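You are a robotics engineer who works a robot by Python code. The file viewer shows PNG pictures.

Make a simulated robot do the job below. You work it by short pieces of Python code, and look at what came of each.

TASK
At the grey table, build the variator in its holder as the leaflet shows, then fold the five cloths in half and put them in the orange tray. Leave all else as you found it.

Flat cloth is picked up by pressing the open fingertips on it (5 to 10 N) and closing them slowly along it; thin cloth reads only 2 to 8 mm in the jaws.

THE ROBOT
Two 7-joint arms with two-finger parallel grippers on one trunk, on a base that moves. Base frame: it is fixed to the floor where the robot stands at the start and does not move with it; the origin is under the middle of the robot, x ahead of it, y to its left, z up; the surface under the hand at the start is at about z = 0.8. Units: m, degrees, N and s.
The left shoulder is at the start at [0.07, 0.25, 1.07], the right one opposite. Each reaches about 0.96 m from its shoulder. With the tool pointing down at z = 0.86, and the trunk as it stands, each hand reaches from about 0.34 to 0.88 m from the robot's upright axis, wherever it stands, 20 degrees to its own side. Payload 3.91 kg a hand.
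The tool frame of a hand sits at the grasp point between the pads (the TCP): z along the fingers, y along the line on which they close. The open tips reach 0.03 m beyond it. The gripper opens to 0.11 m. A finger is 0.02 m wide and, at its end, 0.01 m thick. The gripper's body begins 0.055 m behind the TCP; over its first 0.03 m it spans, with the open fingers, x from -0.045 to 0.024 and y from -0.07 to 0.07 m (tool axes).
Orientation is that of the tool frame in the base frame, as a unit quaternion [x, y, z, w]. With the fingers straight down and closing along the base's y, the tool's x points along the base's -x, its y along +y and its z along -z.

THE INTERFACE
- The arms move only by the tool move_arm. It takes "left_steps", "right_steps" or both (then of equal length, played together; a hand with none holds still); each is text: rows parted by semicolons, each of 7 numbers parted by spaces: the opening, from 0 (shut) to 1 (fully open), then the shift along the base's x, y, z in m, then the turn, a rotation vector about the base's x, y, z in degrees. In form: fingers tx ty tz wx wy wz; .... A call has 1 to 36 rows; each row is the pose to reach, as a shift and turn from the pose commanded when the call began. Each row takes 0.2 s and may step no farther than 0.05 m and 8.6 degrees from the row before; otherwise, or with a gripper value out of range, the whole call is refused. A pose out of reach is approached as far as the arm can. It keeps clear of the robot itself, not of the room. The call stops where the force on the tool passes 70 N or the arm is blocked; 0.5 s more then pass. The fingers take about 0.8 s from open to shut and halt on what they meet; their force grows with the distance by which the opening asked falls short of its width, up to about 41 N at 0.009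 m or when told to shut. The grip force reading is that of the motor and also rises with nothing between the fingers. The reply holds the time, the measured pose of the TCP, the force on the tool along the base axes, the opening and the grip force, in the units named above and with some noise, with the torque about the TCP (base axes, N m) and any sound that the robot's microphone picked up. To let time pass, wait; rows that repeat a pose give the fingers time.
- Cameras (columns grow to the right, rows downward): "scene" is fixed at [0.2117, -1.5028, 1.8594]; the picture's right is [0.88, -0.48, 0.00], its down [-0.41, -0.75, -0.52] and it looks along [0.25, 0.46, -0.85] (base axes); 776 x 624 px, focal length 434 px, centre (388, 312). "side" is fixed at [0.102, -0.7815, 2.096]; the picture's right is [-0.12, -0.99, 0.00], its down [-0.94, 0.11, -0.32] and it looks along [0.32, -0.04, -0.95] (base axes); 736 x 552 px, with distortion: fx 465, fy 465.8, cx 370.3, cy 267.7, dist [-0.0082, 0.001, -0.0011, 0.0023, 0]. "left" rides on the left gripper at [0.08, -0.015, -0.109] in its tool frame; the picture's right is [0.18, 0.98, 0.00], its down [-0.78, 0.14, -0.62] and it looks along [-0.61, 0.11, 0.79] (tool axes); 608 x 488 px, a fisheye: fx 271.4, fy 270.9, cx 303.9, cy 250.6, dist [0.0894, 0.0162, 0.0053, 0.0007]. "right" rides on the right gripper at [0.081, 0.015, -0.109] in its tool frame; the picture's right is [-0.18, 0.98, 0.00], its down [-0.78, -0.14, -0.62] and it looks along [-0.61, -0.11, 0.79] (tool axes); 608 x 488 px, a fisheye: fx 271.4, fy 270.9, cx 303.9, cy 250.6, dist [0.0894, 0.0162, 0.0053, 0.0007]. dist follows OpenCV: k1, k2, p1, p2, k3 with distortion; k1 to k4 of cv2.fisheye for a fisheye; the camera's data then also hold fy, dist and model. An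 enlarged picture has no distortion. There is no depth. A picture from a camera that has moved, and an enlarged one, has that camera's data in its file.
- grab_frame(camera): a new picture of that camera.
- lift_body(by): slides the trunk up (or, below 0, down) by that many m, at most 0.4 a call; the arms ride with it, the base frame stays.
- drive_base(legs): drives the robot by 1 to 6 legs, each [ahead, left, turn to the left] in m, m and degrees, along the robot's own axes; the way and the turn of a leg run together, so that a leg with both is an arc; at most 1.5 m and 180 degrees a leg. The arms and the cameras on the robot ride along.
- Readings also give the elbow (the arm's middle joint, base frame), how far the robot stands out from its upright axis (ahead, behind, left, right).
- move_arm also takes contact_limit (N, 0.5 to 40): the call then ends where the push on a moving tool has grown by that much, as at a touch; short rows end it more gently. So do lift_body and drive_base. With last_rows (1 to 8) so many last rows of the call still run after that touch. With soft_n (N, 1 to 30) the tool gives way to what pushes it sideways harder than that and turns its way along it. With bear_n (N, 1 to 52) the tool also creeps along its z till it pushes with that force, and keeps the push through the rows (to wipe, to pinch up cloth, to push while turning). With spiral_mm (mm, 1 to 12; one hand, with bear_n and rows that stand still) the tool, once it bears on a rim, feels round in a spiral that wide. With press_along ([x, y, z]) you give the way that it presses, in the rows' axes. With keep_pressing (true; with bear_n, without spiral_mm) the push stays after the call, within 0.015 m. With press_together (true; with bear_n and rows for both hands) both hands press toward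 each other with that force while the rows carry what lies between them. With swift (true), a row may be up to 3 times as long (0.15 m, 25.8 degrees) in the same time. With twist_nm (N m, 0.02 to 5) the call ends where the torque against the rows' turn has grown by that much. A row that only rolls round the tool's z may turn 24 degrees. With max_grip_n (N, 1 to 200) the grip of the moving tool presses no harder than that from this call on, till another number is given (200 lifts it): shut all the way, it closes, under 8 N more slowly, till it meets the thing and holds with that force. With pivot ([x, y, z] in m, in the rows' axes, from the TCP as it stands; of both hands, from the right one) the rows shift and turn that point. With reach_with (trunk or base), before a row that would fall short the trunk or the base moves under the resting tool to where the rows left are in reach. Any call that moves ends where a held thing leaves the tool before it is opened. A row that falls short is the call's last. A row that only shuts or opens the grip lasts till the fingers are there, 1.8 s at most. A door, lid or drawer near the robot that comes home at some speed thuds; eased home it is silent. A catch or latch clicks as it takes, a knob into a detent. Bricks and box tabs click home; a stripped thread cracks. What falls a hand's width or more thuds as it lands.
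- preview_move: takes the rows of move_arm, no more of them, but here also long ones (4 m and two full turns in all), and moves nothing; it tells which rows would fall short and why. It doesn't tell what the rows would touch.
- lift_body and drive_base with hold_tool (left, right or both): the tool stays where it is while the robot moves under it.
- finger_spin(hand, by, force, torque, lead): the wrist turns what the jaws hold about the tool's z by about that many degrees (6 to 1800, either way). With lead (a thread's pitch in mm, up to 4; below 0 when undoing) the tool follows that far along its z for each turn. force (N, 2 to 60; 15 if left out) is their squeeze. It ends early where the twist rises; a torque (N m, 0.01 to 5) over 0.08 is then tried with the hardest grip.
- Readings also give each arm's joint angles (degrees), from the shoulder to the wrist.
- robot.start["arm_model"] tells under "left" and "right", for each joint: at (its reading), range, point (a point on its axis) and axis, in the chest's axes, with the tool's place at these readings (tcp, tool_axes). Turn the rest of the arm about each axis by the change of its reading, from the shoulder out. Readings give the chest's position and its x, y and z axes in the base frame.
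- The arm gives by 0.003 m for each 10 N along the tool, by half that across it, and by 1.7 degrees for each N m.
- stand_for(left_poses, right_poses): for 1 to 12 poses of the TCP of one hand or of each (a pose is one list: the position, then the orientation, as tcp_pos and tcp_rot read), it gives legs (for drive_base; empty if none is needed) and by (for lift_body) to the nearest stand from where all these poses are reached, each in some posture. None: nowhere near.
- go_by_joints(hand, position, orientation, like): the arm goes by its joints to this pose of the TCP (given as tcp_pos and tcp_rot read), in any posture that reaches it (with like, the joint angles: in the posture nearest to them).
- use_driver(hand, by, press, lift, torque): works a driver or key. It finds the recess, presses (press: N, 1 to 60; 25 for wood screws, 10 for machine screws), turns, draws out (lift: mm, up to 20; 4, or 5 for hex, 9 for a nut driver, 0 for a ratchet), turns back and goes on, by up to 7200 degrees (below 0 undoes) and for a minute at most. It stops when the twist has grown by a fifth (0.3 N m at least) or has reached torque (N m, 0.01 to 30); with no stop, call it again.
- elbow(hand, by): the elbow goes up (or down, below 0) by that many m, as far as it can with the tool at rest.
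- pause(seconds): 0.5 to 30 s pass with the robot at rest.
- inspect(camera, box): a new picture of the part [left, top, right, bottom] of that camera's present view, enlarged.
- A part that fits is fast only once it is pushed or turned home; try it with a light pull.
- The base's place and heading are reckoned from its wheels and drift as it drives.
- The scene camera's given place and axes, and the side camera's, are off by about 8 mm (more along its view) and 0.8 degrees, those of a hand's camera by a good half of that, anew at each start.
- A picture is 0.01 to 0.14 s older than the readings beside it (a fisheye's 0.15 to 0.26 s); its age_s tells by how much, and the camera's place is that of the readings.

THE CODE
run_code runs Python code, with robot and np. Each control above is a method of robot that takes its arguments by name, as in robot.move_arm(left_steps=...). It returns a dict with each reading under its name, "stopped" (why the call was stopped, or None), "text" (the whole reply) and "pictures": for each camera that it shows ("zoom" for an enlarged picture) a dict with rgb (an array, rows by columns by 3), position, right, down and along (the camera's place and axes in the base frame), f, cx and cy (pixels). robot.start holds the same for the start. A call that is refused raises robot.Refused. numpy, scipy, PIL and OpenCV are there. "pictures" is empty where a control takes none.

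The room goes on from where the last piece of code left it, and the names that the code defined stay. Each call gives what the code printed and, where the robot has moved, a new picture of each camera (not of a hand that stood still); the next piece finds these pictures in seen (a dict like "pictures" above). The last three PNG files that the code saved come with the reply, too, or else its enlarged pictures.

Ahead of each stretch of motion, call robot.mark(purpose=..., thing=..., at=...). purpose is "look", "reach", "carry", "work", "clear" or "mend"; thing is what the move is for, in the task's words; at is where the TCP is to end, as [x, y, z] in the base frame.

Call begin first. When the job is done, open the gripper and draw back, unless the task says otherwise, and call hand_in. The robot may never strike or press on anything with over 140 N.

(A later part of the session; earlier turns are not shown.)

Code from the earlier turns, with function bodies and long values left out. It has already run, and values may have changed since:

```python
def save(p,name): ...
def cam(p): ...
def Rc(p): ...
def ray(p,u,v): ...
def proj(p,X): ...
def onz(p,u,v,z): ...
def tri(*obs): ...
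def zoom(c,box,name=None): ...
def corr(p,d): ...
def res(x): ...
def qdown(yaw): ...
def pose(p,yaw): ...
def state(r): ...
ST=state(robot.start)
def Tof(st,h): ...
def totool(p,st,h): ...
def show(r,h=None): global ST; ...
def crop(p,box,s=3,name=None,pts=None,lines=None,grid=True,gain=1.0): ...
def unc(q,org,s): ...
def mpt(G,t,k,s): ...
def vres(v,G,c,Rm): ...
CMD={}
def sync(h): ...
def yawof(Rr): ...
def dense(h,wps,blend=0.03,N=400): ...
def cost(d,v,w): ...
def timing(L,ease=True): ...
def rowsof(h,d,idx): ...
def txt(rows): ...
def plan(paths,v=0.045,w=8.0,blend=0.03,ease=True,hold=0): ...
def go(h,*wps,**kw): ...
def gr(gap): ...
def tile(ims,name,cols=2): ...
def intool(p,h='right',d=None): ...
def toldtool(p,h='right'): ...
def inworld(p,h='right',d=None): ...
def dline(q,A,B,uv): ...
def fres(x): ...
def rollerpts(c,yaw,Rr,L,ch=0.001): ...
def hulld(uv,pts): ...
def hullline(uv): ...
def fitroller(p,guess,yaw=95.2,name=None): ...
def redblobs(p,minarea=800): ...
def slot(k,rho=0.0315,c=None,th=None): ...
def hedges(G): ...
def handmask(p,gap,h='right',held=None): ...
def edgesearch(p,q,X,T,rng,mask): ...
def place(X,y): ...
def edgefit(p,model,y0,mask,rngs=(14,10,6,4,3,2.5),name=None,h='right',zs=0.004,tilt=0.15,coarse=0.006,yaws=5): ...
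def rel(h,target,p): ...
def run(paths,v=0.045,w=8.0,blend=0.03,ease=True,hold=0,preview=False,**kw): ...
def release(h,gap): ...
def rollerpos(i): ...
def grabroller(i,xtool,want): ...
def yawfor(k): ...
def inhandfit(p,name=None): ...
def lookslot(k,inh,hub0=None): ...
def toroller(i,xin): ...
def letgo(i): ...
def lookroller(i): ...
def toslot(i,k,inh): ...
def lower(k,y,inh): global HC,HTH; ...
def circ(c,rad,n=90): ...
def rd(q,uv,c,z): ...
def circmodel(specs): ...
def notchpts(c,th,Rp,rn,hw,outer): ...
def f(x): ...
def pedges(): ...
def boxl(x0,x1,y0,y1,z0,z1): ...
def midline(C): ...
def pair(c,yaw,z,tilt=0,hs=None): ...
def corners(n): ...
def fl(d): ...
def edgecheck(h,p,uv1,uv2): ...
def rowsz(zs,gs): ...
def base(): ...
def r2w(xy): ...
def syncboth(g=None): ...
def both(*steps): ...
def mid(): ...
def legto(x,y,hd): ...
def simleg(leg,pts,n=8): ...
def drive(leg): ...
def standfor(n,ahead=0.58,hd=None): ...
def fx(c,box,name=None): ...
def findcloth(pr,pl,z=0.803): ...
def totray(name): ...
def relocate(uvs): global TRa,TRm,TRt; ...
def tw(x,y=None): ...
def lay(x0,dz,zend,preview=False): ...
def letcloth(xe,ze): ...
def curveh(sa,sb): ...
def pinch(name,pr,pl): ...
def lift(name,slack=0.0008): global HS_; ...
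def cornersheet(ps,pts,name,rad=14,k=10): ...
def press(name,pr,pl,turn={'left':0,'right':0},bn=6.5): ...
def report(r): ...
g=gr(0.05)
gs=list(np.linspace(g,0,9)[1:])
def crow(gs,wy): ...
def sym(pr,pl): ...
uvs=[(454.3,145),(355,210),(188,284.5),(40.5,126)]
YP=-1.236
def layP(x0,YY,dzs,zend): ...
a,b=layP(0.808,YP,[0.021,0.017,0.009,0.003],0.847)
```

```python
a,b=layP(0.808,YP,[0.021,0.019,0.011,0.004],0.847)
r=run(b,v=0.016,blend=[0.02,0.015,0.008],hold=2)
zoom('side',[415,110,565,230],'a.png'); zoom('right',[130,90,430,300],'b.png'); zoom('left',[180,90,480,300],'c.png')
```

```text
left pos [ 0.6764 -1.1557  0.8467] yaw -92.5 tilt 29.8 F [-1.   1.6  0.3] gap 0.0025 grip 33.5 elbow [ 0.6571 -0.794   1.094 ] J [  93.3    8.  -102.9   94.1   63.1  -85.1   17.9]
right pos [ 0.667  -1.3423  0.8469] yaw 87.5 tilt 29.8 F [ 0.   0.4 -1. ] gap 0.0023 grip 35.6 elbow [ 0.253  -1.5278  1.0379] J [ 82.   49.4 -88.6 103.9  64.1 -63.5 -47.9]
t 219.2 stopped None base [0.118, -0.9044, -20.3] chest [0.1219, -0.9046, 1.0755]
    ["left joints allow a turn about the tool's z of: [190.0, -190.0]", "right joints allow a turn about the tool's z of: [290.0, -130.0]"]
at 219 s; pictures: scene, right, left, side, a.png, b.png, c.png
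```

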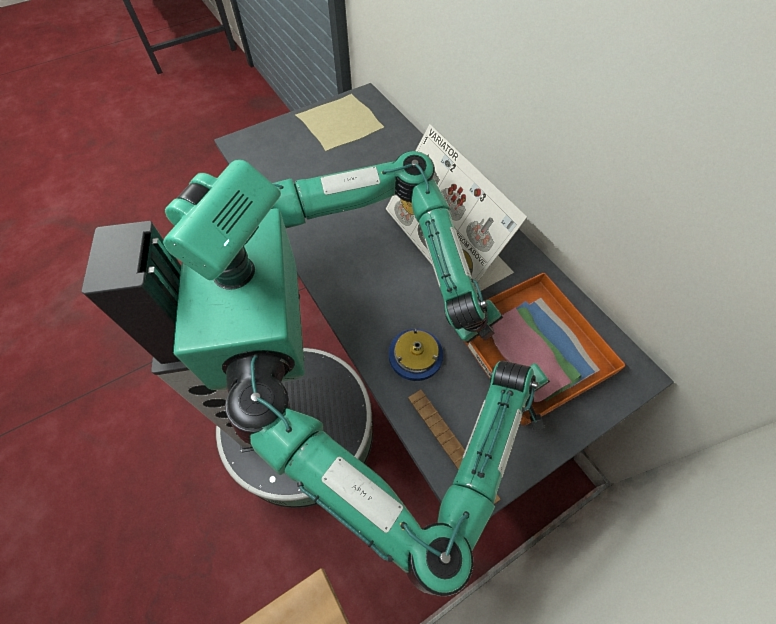

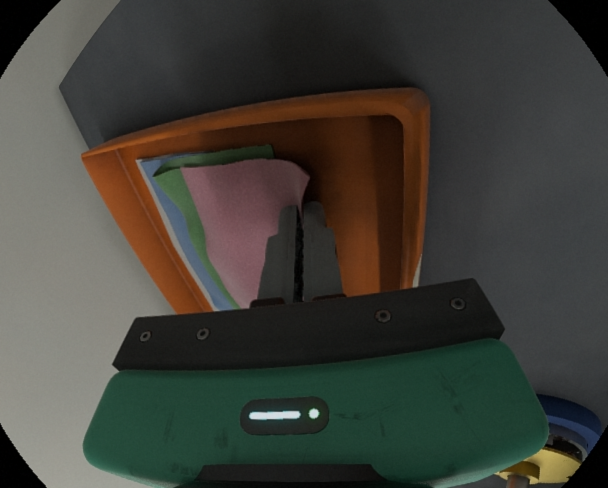

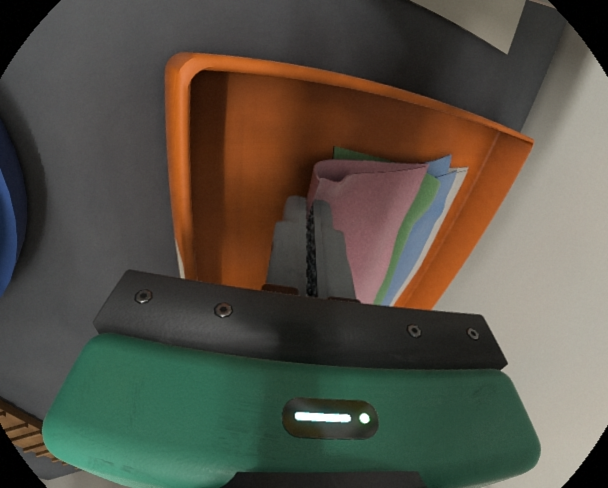

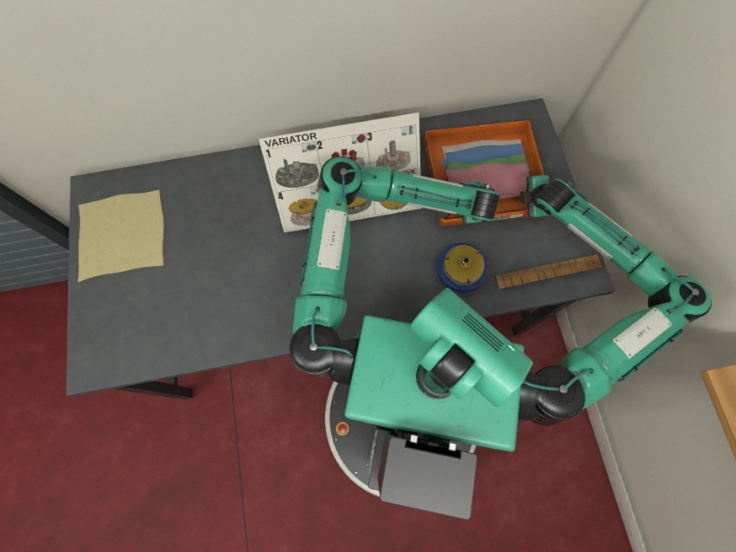

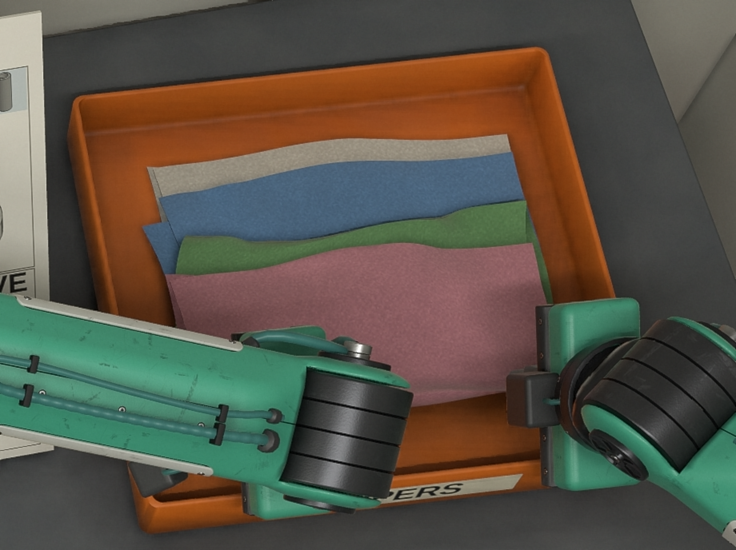

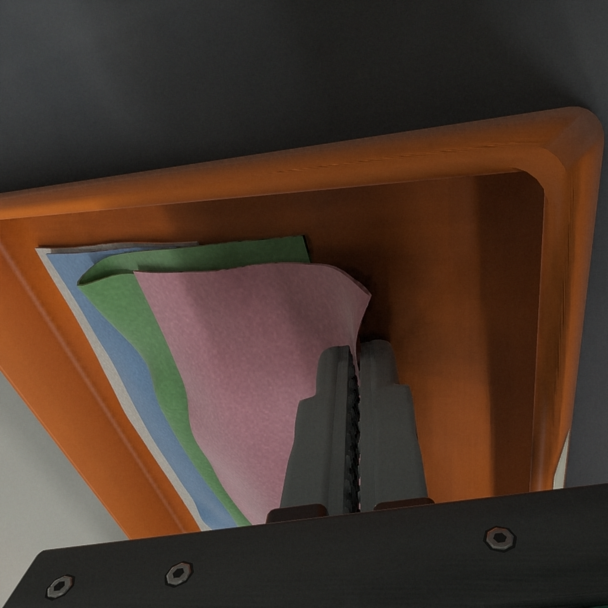

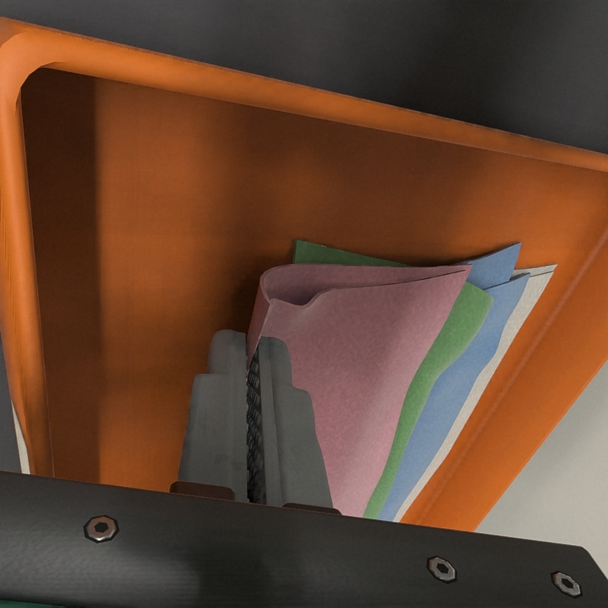

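```python
yw=-1+TRa; xe,ze=0.69,0.847
robot.mark(purpose='clear',thing='pink cloth',at=[*(tw(xe-0.03,YP)-[0,0.095]),0.96])
r=run(both((tw(xe-0.002,YP),yw,ze+0.003,30,gr(0.02))),ease=False)
HS_=0.095
cc=r2w([0.58,0])
r=run(both((tw(xe-0.019,YP),yw,ze+0.027,30,gr(0.023)),(tw(0.675,YP+0.015),yw-3,0.96,15,gr(0.04)),(cc,base()[1],1.0,0,gr(0.05))),v=0.03,w=6,blend=[0.015,0.05],hold=1)
zoom('side',[415,110,565,230],'a.png'); zoom('right',[20,0,380,300],'b.png'); zoom('scene',[450,260,630,430],'c.png')
```

```text
left pos [ 0.6746 -1.1553  0.8499] yaw -92.5 tilt 30.0 F [-0.9  1.5  0. ] gap 0.0203 grip 0.1 elbow [ 0.656  -0.7959  1.097 ] J [  93.6    7.8 -102.9   94.3   63.4  -85.8   17.9]
right pos [ 0.6667 -1.344   0.851 ] yaw 87.5 tilt 29.8 F [ 0.   0.8 -0.7] gap 0.0201 grip 0.0 elbow [ 0.2519 -1.5277  1.0401] J [ 82.3  49.6 -88.4 104.   64.6 -63.7 -48.2]
t 220.0 stopped None base [0.118, -0.9043, -20.3] chest [0.1219, -0.9046, 1.0755]
    ["left joints allow a turn about the tool's z of: [190.0, -190.0]", "right joints allow a turn about the tool's z of: [290.0, -130.0]"]
left pos [ 0.6951 -1.0159  0.9995] yaw -110.0 tilt 0.1 F [ 0.1  0.1 -0.1] gap 0.0494 grip 0.0 elbow [ 0.6641 -0.6479  1.1349] J [ 99.2  29.  -84.9  96.7  99.  -98.2 -21. ]
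right pos [ 0.629  -1.1943  1.0002] yaw 70.0 tilt 0.1 F [-0.2  0.7 -0.3] gap 0.0496 grip 0.1 elbow [ 0.3678 -1.4511  1.1271] J [ 98.   29.5 -83.2  97.   98.1 -99.7 -21.7]
t 222.7 stopped None base [0.118, -0.9044, -20.3] chest [0.1226, -0.9036, 1.0751]
    ["left joints allow a turn about the tool's z of: [150.0, -220.0]", "right joints allow a turn about the tool's z of: [220.0, -150.0]"]
at 223 s; pictures: scene, right, left, side, a.png, b.png, c.png
```

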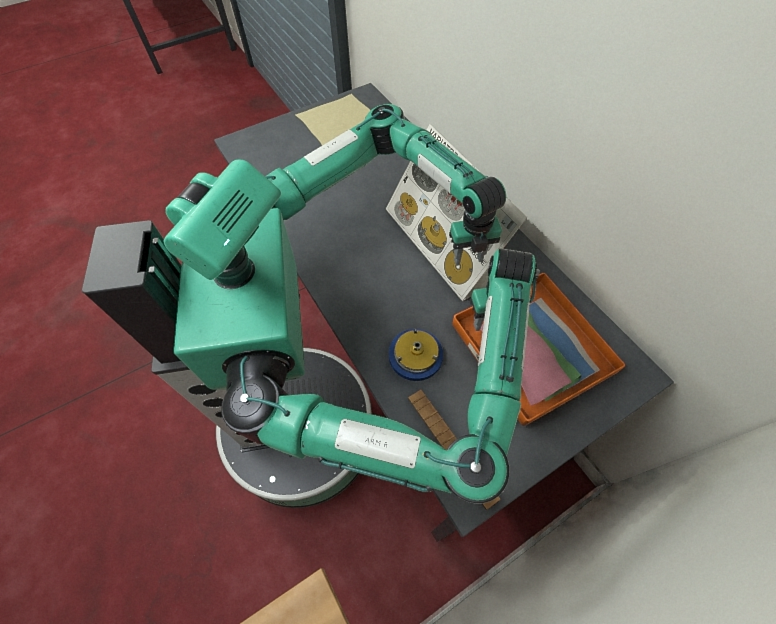

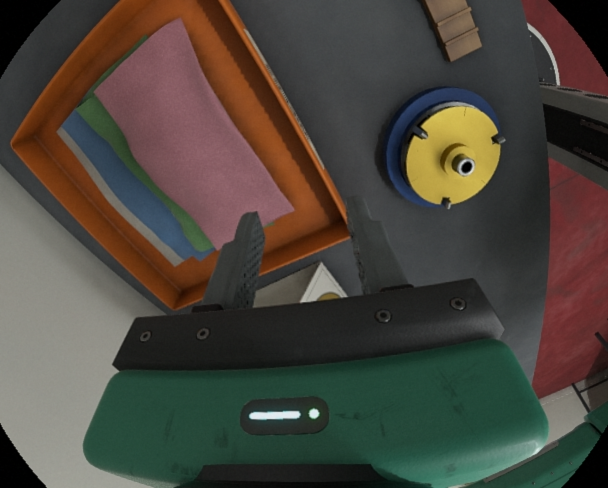

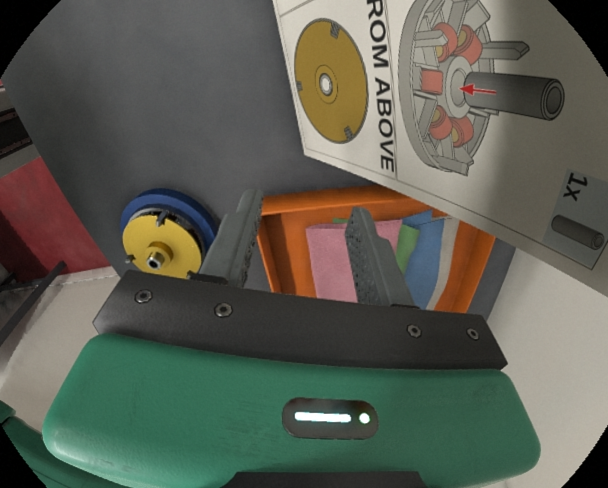

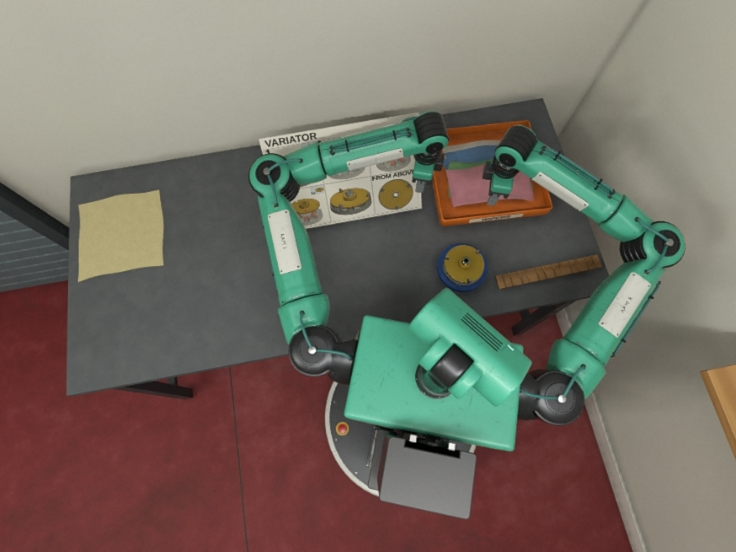

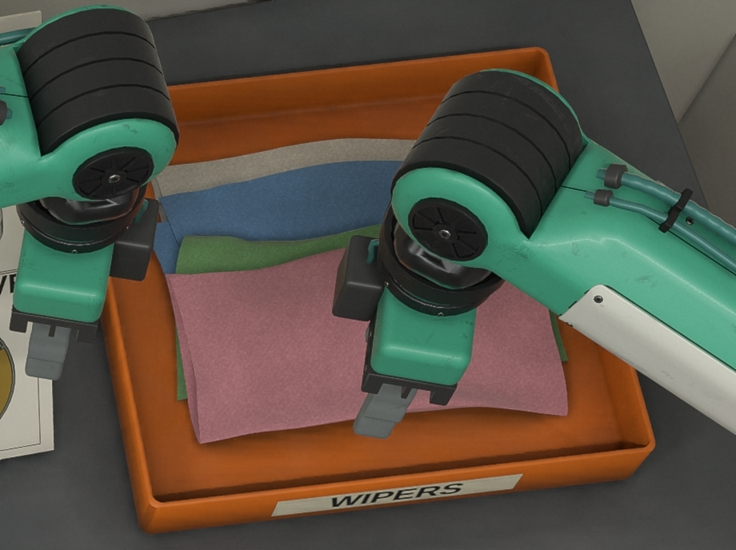

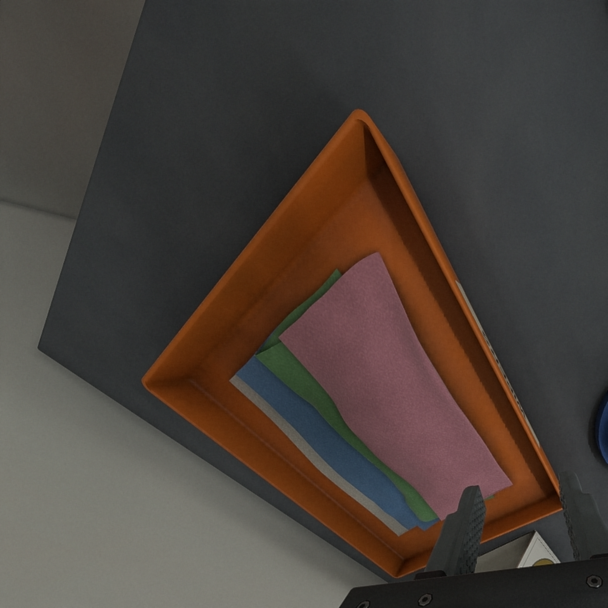

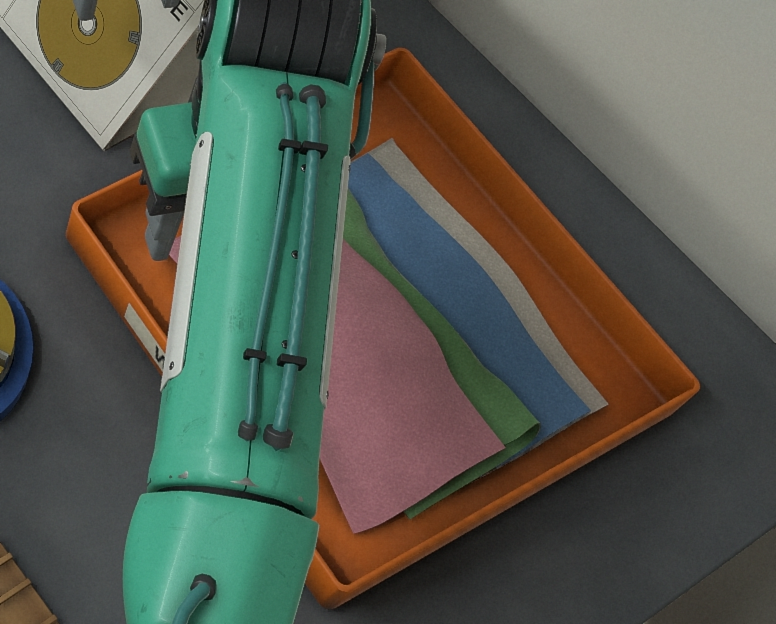

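```python
leg=legto(0.015,-0.165,3.8); print(leg); S=simleg(leg,[(0.63,0.135),(0.63,-0.135),(0.43,-0.43),(0.43,0.43)],10); print(S)
print(np.hypot(S[:,0]-0.35,S[:,1]+0.03))
```

```text
[-0.20957407691511284, 0.7222812948633954, 24.1]
[[ 0.118  -0.9044  0.7557 -0.9964  0.662  -1.2496  0.3721 -1.4569  0.6705 -0.6503]
 [ 0.1221 -0.8209  0.7634 -0.883   0.6816 -1.1403  0.4017 -1.3609  0.6621 -0.5413]
 [ 0.1222 -0.7374  0.7657 -0.7694  0.6961 -1.0303  0.4268 -1.2637  0.6485 -0.4328]
 [ 0.1185 -0.6539  0.7627 -0.6558  0.7054 -0.9197  0.4473 -1.1655  0.63   -0.3251]
 [ 0.1108 -0.5707  0.7545 -0.5425  0.7095 -0.8088  0.4632 -1.0663  0.6064 -0.2183]
 [ 0.0993 -0.488   0.7409 -0.4297  0.7085 -0.6978  0.4744 -0.9666  0.5779 -0.1128]
 [ 0.0839 -0.4058  0.7221 -0.3177  0.7022 -0.587   0.481  -0.8664  0.5445 -0.0087]
 [ 0.0647 -0.3245  0.6981 -0.2067  0.6908 -0.4766  0.4829 -0.766   0.5062  0.0937]
 [ 0.0417 -0.2442  0.6689 -0.0969  0.6742 -0.3668  0.48   -0.6657  0.4632  0.1942]
 [ 0.015  -0.165   0.6347  0.0115  0.6526 -0.258   0.4726 -0.5656  0.4156  0.2926]]
[0.9047 0.8231 0.7432 0.6655 0.5913 0.5221 0.4605 0.41   0.3754 0.3612]
at 223 s; pictures: none, as the robot has not moved
```

```python
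robot.mark(purpose='reach',thing='yellow cloth',at=[0.765,-0.21,0.835])
r=drive(legto(0.005,-0.165,3.8))
ps=fx('side',[425,120,545,215],'a.png'); pc=fx('scene',[470,285,610,420],'b.png')
```

```text
left pos [ 0.5748 -0.0384  0.9998] yaw -85.9 tilt 0.1 F [-0.1 -0.1 -0.1] gap 0.0494 grip 0.0 elbow [0.396 0.285 1.135] J [ 99.3  28.9 -84.9  96.6  99.  -98.2 -21. ]
right pos [ 0.5867 -0.2276  0.9996] yaw 94.1 tilt 0.2 F [-0.4  0.6 -0.1] gap 0.0496 grip 0.0 elbow [ 0.452  -0.5689  1.1271] J [ 98.   29.5 -83.2  97.   98.1 -99.7 -21.7]
t 226.8 stopped None base [-0.0002, -0.1673, 3.8] chest [0.0058, -0.1684, 1.0749]
at 227 s; pictures: scene, right, left, side, a.png, b.png
```

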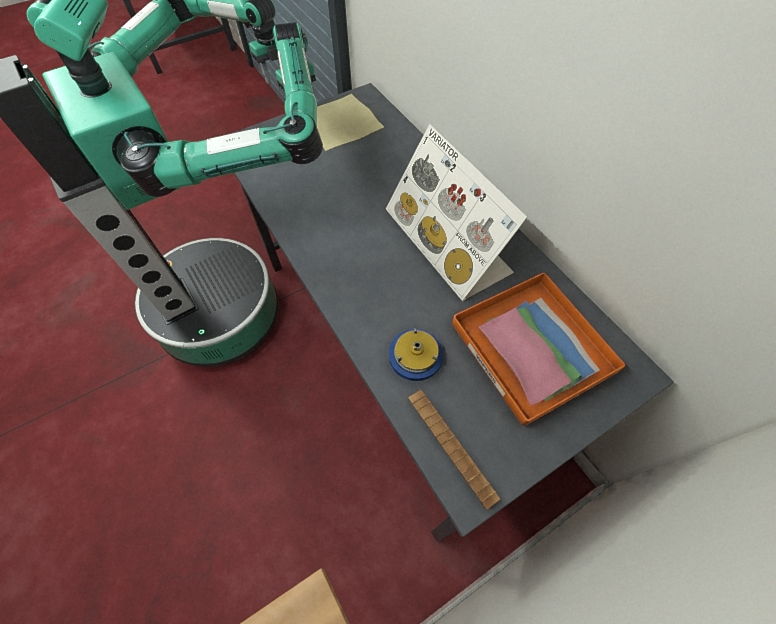

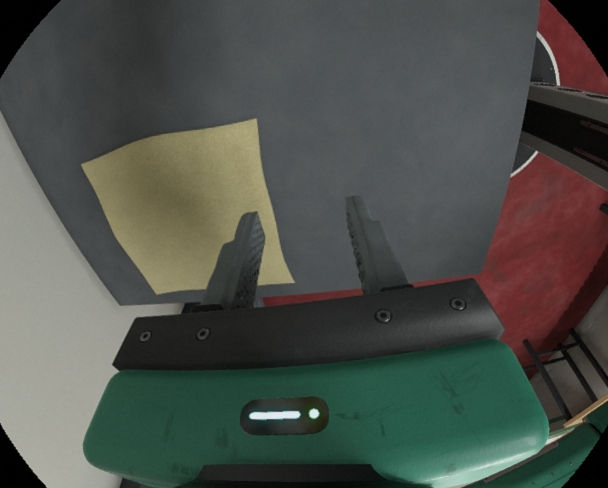

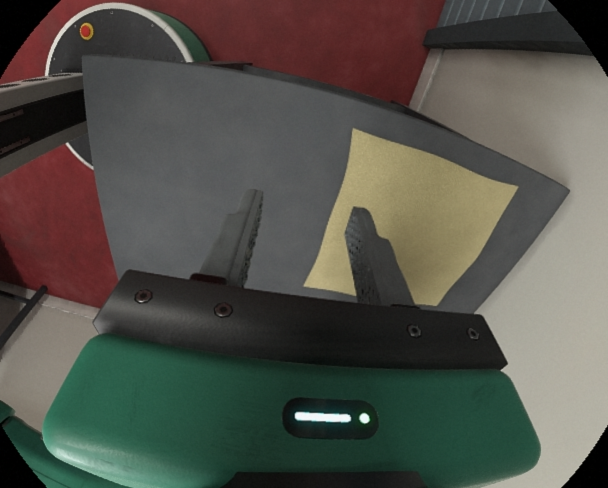

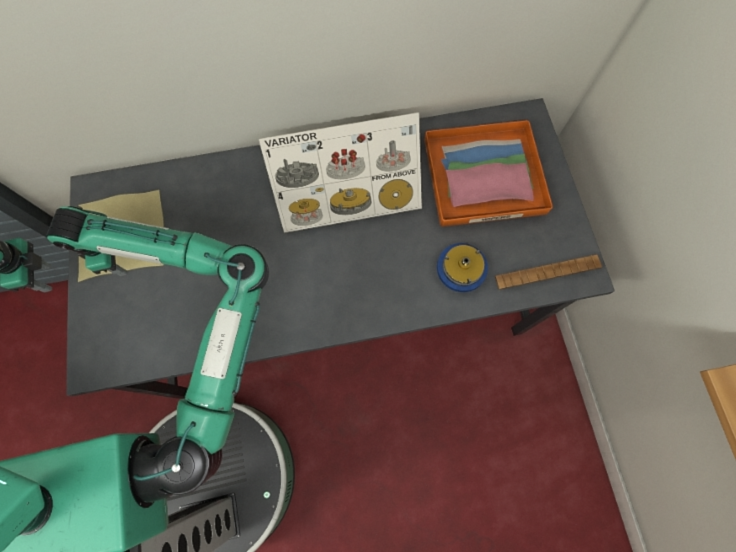

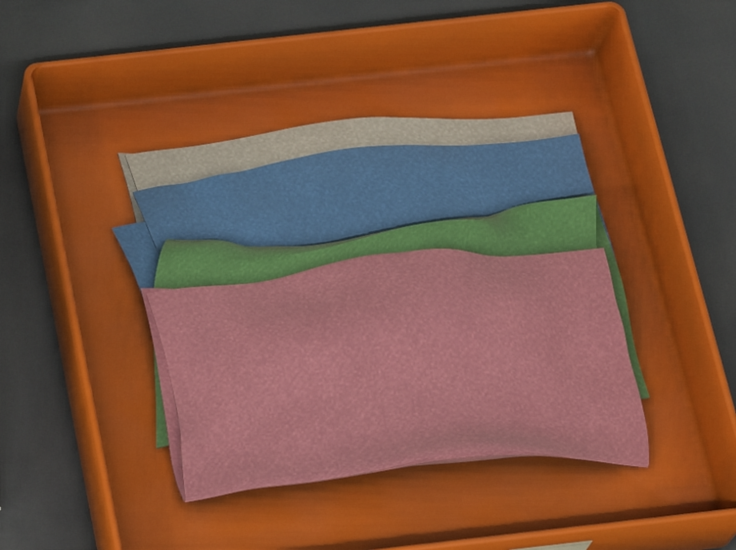

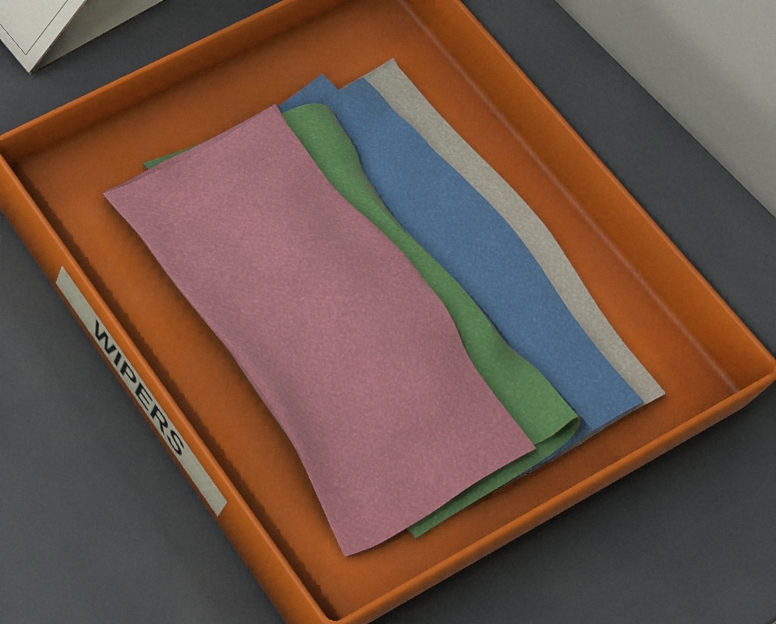

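```python
pr=[(80.5,164.3),(257,118.3)]; pl=[(352.5,128),(518.5,186.3)]
cornersheet([seen['right']]*2+[seen['left']]*2,pr+pl,'a.png')
C=findcloth(pr,pl); c,yw=midline(C); print(c,yw)
run(both((c,yw,0.88,0,gr(0.05)),(c,yw,0.83,0,gr(0.05))),preview=True)
for n,a,b in [('p open L',(143,288),(275,104)),('p open R',(605,248),(535,449)),('p fold L',(185,502),(104,194)),('p fold R',(648,466),(346,555)),('g fold R',(596,195),(578,421))]:
    X,e=tri((ps,*a),(pc,*b)); print(n,X,round(e,4))
```

```text
[[ 0.62   -0.0132]
 [ 0.8669 -0.0073]
 [ 0.8825 -0.2514]
 [ 0.6333 -0.26  ]] [0.2471 0.247  0.2445 0.2493]
[ 0.7507 -0.133 ] 3.3771119193221666
7 rows; every row is in reach
p open L [ 0.8236 -1.1055  0.8179] 0.0
p open R [ 0.815  -1.3552  0.8217] 0.0003
p fold L [ 0.699  -1.1068  0.8116] 0.0002
p fold R [ 0.6911 -1.3535  0.8091] 0.0002
g fold R [ 0.843  -1.3544  0.829 ] 0.0007
at 227 s; pictures: scene, side, a.png
```

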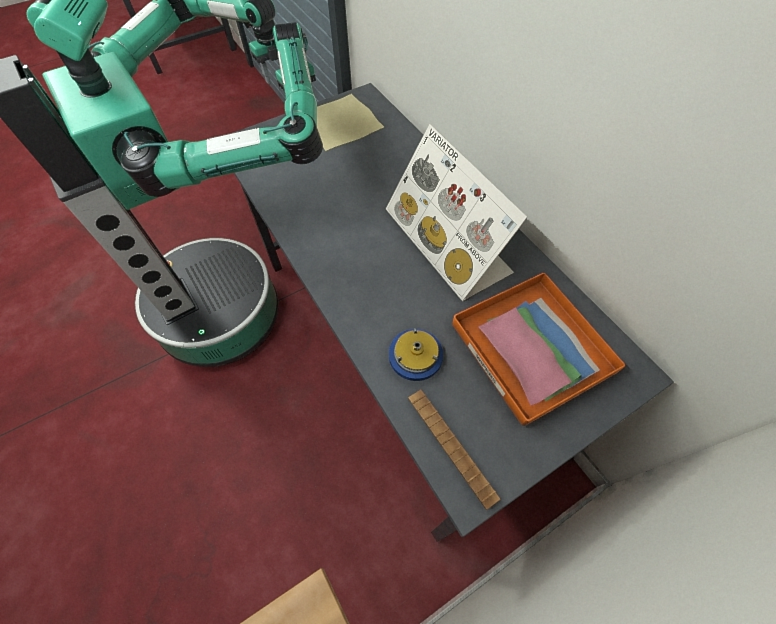

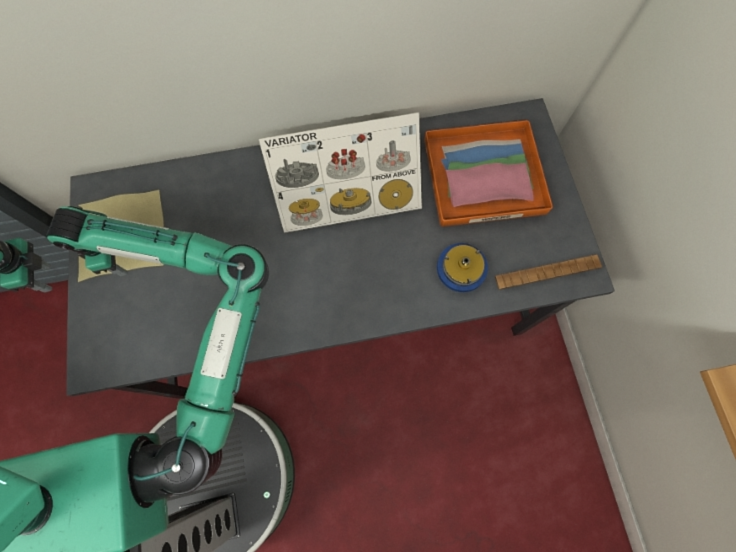

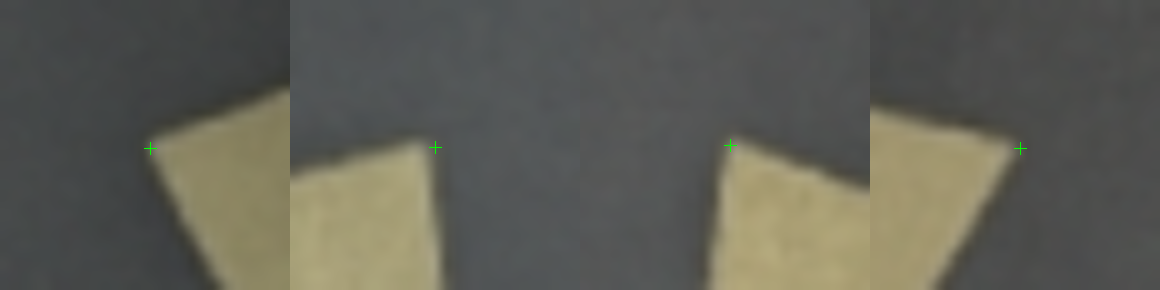

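```python
pr=[(80.3,163.8),(256.3,117.2)]; pl=[(352.2,127),(518.3,185.8)]
C=findcloth(pr,pl); c,yw=midline(C); print(c,yw)
r=run(both((c,yw,0.88,0,gr(0.05)),(c,yw,0.842,0,gr(0.05))),v=0.04,hold=2)
T0={h:np.array(ST[h+'_torque']) for h in CMD}; F0={h:np.array(ST[h+'_mean force']) for h in CMD}; print(T0,F0)
for h in CMD:
    t,Rm=Tof(ST,h); print(h,'tool z',Rm[:,2])
```

```text
[[ 0.6193 -0.0123]
 [ 0.8661 -0.0068]
 [ 0.8824 -0.2521]
 [ 0.6339 -0.2613]] [0.2494 0.2468 0.2458 0.2487]
[ 0.7504 -0.1331] 3.58512955306845
left pos [ 0.7438 -0.038   0.8419] yaw -85.9 tilt 0.4 F [ 0.1  0.2 -0.2] gap 0.0494 grip 0.0 elbow [0.4421 0.184  1.0539] J [ 86.9  13.3 -90.4  56.9  88.  -86.9 -46. ]
right pos [ 0.7565 -0.2281  0.8423] yaw 94.0 tilt 0.1 F [-0.3  0.4 -0.1] gap 0.0496 grip 0.1 elbow [ 0.481  -0.4821  1.0491] J [ 86.   16.5 -88.6  58.9  86.5 -88.  -47.8]
t 229.2 stopped None base [-0.0001, -0.1674, 3.8] chest [0.0063, -0.1681, 1.0748]
    ["left joints allow a turn about the tool's z of: [120.0, -220.0]", "right joints allow a turn about the tool's z of: [220.0, -120.0]"]
{'left': array([-0.03,  0.  ,  0.  ]), 'right': array([-0.06, -0.04,  0.  ])} {'left': array([ 0.09,  0.13, -0.3 ]), 'right': array([-0.29,  0.41, -0.15])}
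left tool z [ 0.003  -0.0056 -1.    ]
right tool z [-0.0015  0.0014 -1.    ]
at 229 s; pictures: scene, right, left, side
```

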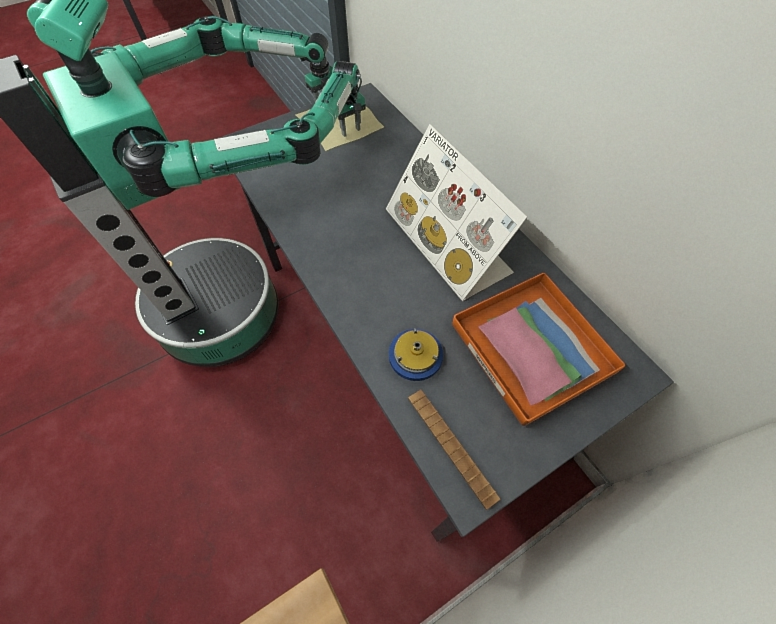

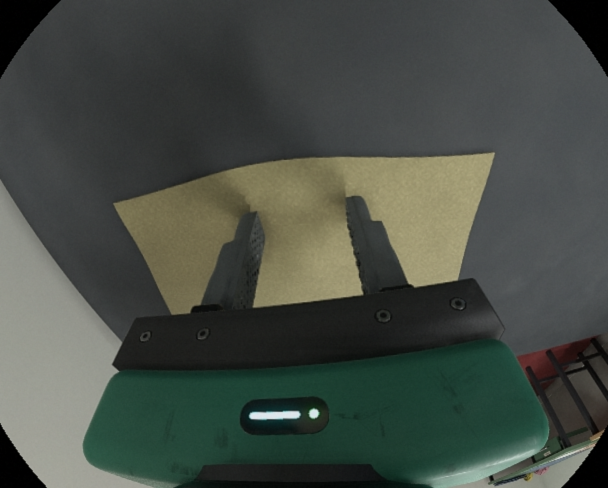

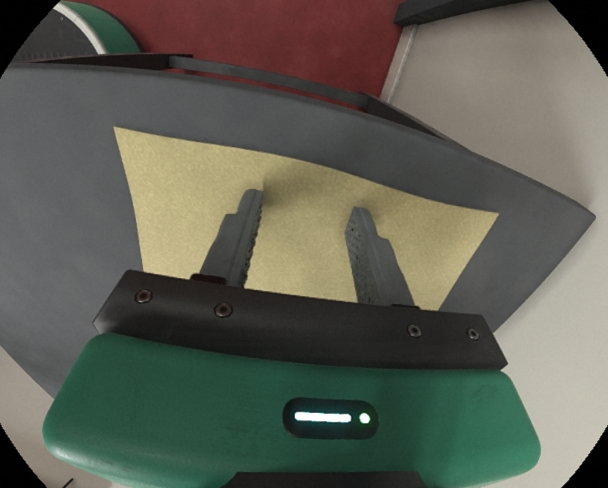

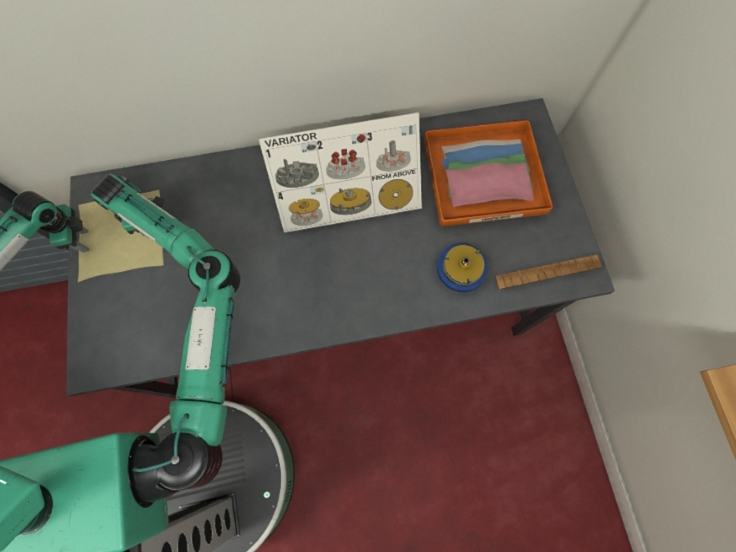

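```python
pr=[(113,203.3),(494.5,152.3)]; pl=[(113.3,126.3),(499,213.3)]
cornersheet([seen['right']]*2+[seen['left']]*2,pr+pl,'a.png')
mr=edgecheck('right',seen['right'],*pr); ml=edgecheck('left',seen['left'],*pl)
```

```text
right z 0.8011 [ 0.8852 -0.2507  0.8011] [ 0.6353 -0.259   0.8011] middle in tool [ 0.0269 -0.0021  0.0412]
left z 0.8016 [ 0.6226 -0.0124  0.8016] [ 0.8725 -0.0061  0.8016] middle in tool [0.0282 0.0062 0.0401]
at 229 s; pictures: a.png
```

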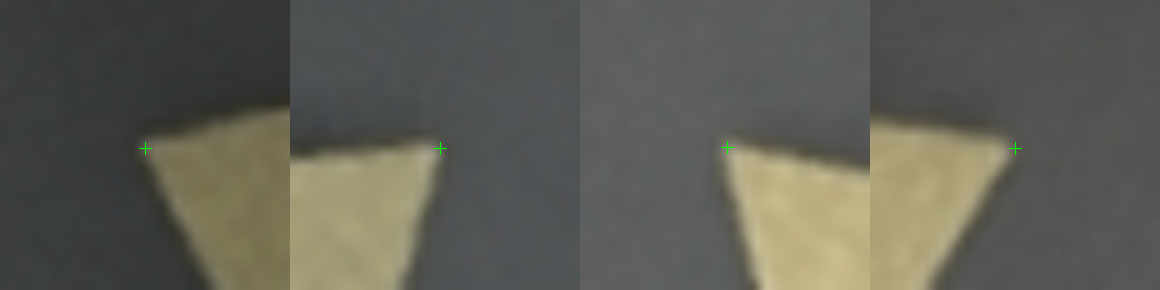

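```python
pr=[(112.7,202.8),(494.7,152)]; pl=[(112.9,125.9),(498.9,212.9)]
r=press('yellow cloth',pr,pl,turn={'left':0.35,'right':0.05})
```

```text
right z 0.8012 [ 0.8851 -0.2511  0.8012] [ 0.6353 -0.2592  0.8012] middle in tool [ 0.0273 -0.002   0.0411]
left z 0.8016 [ 0.6223 -0.0122  0.8016] [ 0.8723 -0.0058  0.8016] middle in tool [0.0284 0.0059 0.0401]
left shift [0.005  0.0003 0.    ] -0.006399999999999961
right shift [0.0023 0.0001 0.    ] -0.006800000000000028
left pos [ 0.7489 -0.0384  0.8314] yaw -86.2 tilt 0.1 F [-0.8  0.6  8.2] gap 0.0494 grip 0.0 elbow [0.4431 0.175  1.0471] J [ 85.9  12.  -90.4  54.   87.6 -86.5 -47.9]
right pos [ 0.7582 -0.2276  0.8309] yaw 94.0 tilt 0.3 F [1.4 0.6 7. ] gap 0.0494 grip 0.0 elbow [ 0.481  -0.4778  1.0419] J [ 85.   15.9 -88.6  57.5  86.  -87.2 -48.6]
t 230.4 stopped None base [-0.0001, -0.1674, 3.8] chest [0.0048, -0.1683, 1.0751]
    ["left joints allow a turn about the tool's z of: [120.0, -220.0]", "right joints allow a turn about the tool's z of: [220.0, -120.0]"]
left dT [ 0.07 -0.06 -0.03] dF [-0.89  0.47  8.5 ] mean [-0.62  0.54  7.08] cop x 0.0102 tool z [-0.0014 -0.0015 -1.    ]
right dT [-0.06  0.07  0.01] dF [1.69 0.19 7.15] mean [1.59 0.24 5.09] cop x -0.01688111888111888 tool z [-0.0016  0.0042 -1.    ]
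at 230 s; pictures: scene, right, left, side
```

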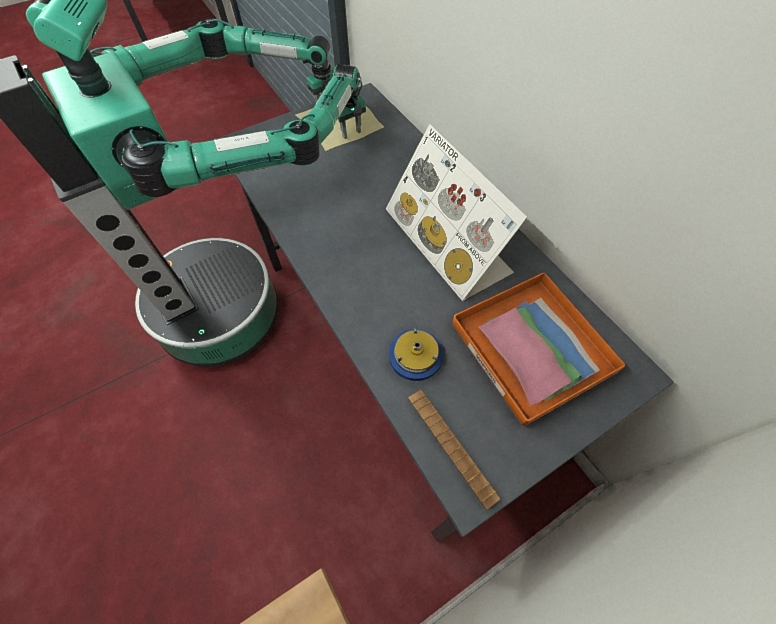

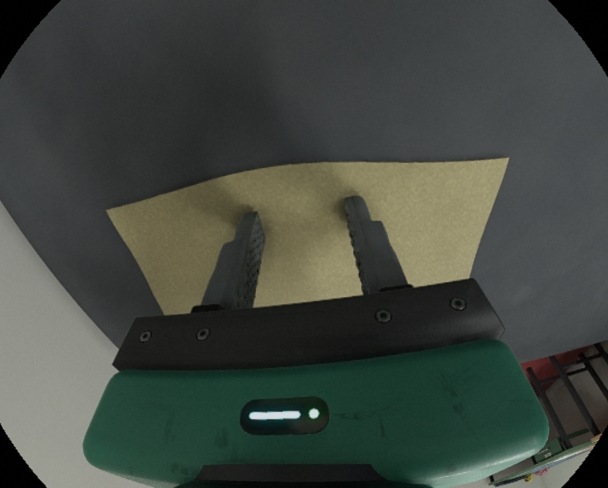

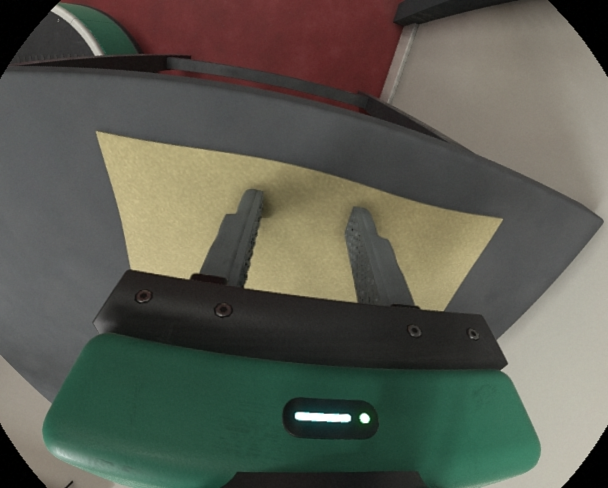

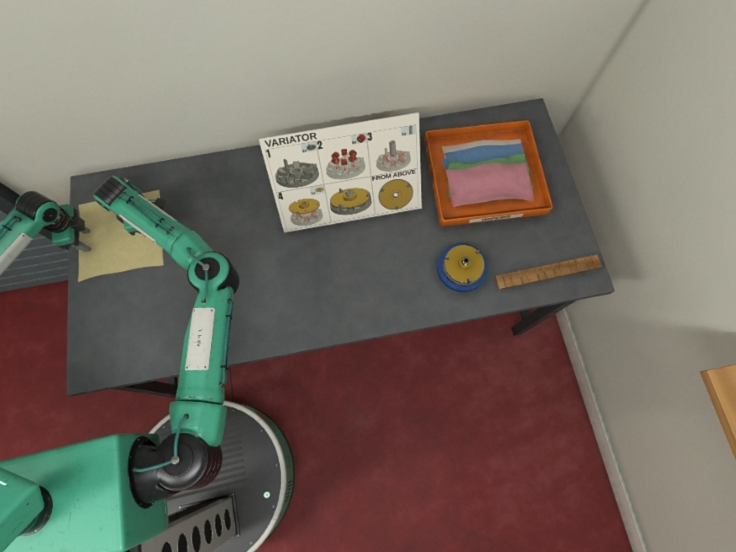

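```python
r=robot.move_arm(left_steps=crow([g]+gs[:4],-0.08),right_steps=crow([g]+gs[:4],0.16),bear_n=6.5); show(r); report(r)
zoom('right',[110,90,510,300],'a.png'); zoom('left',[100,110,510,300],'b.png')
```

```text
left pos [ 0.7488 -0.0386  0.8314] yaw -86.3 tilt 0.0 F [-0.3  0.4  7.8] gap 0.0255 grip 2.1 elbow [0.4431 0.175  1.0471] J [ 86.   12.  -90.5  54.1  87.4 -86.5 -47.9]
right pos [ 0.7577 -0.2276  0.8309] yaw 93.8 tilt 0.2 F [-1.4  1.   6.5] gap 0.0253 grip 1.6 elbow [ 0.481  -0.478   1.0411] J [ 85.   15.9 -88.5  57.5  86.  -87.3 -48.4]
t 232.6 stopped None base [-0.0001, -0.1674, 3.8] chest [0.0046, -0.1682, 1.075]
    ["left joints allow a turn about the tool's z of: [120.0, -220.0]", "right joints allow a turn about the tool's z of: [220.0, -120.0]"]
left dT [0.04 0.   0.  ] dF [-0.39  0.27  8.1 ] mean [-0.49  0.11  6.48] cop x 0.0014444444444444446 tool z [ 0.  0. -1.]
right dT [-0.04  0.01 -0.01] dF [-1.11  0.59  6.65] mean [-0.86  0.06  6.65] cop x 0.0035037593984962394 tool z [-0.0029  0.0027 -1.    ]
at 233 s; pictures: scene, right, left, side, a.png, b.png
```

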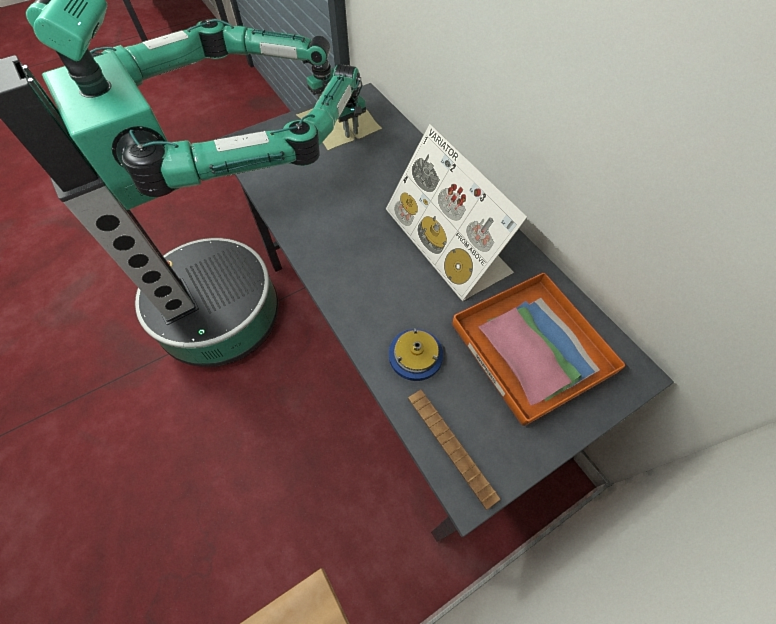

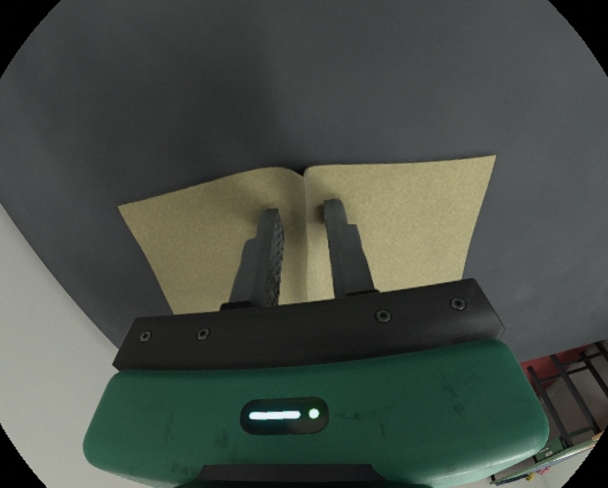

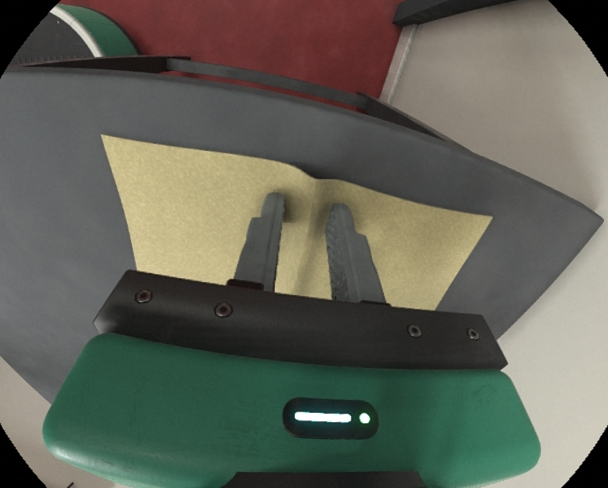

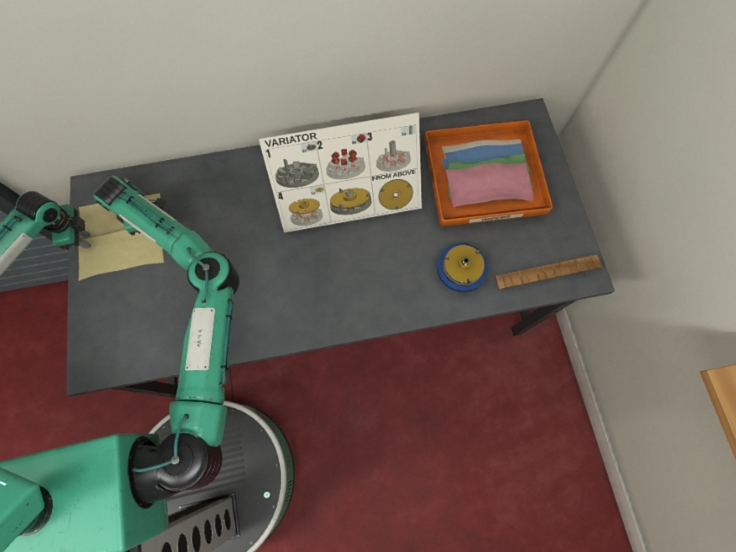

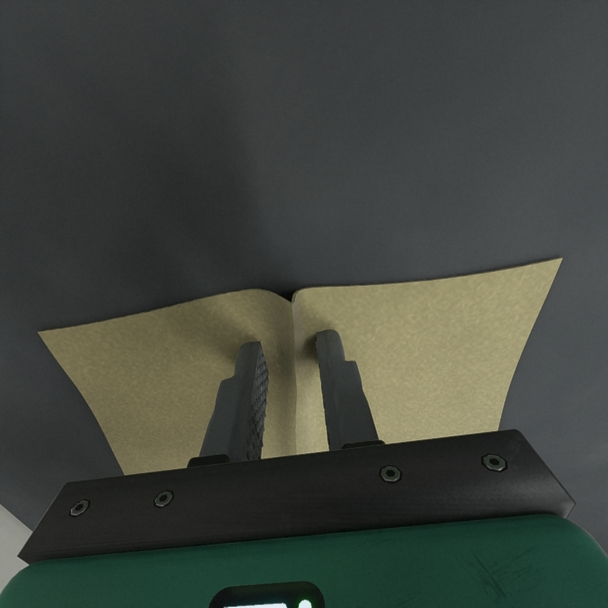

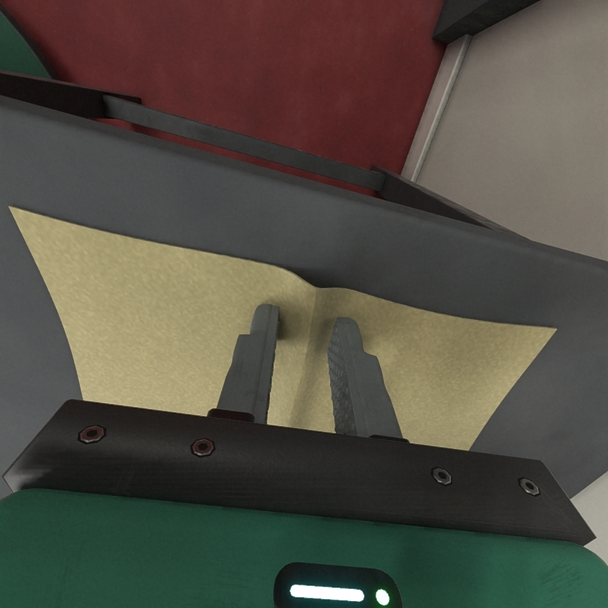

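```python
sym([(117,206.3),(496,155)],[(100.5,134.3),(493,216.3)])
sym([(106.5,210),(509.5,157.5)],[(95,131),(503.5,219)])
```

```text
right [array([ 0.0333, -0.1127]), array([0.0258, 0.1149])]
left [array([ 0.0321, -0.1201]), array([0.0237, 0.1166])]
right [array([ 0.0328, -0.1223]), array([0.0236, 0.1247])]
left [array([ 0.0338, -0.1235]), array([0.0239, 0.126 ])]
at 233 s; pictures: none, as the robot has not moved
```

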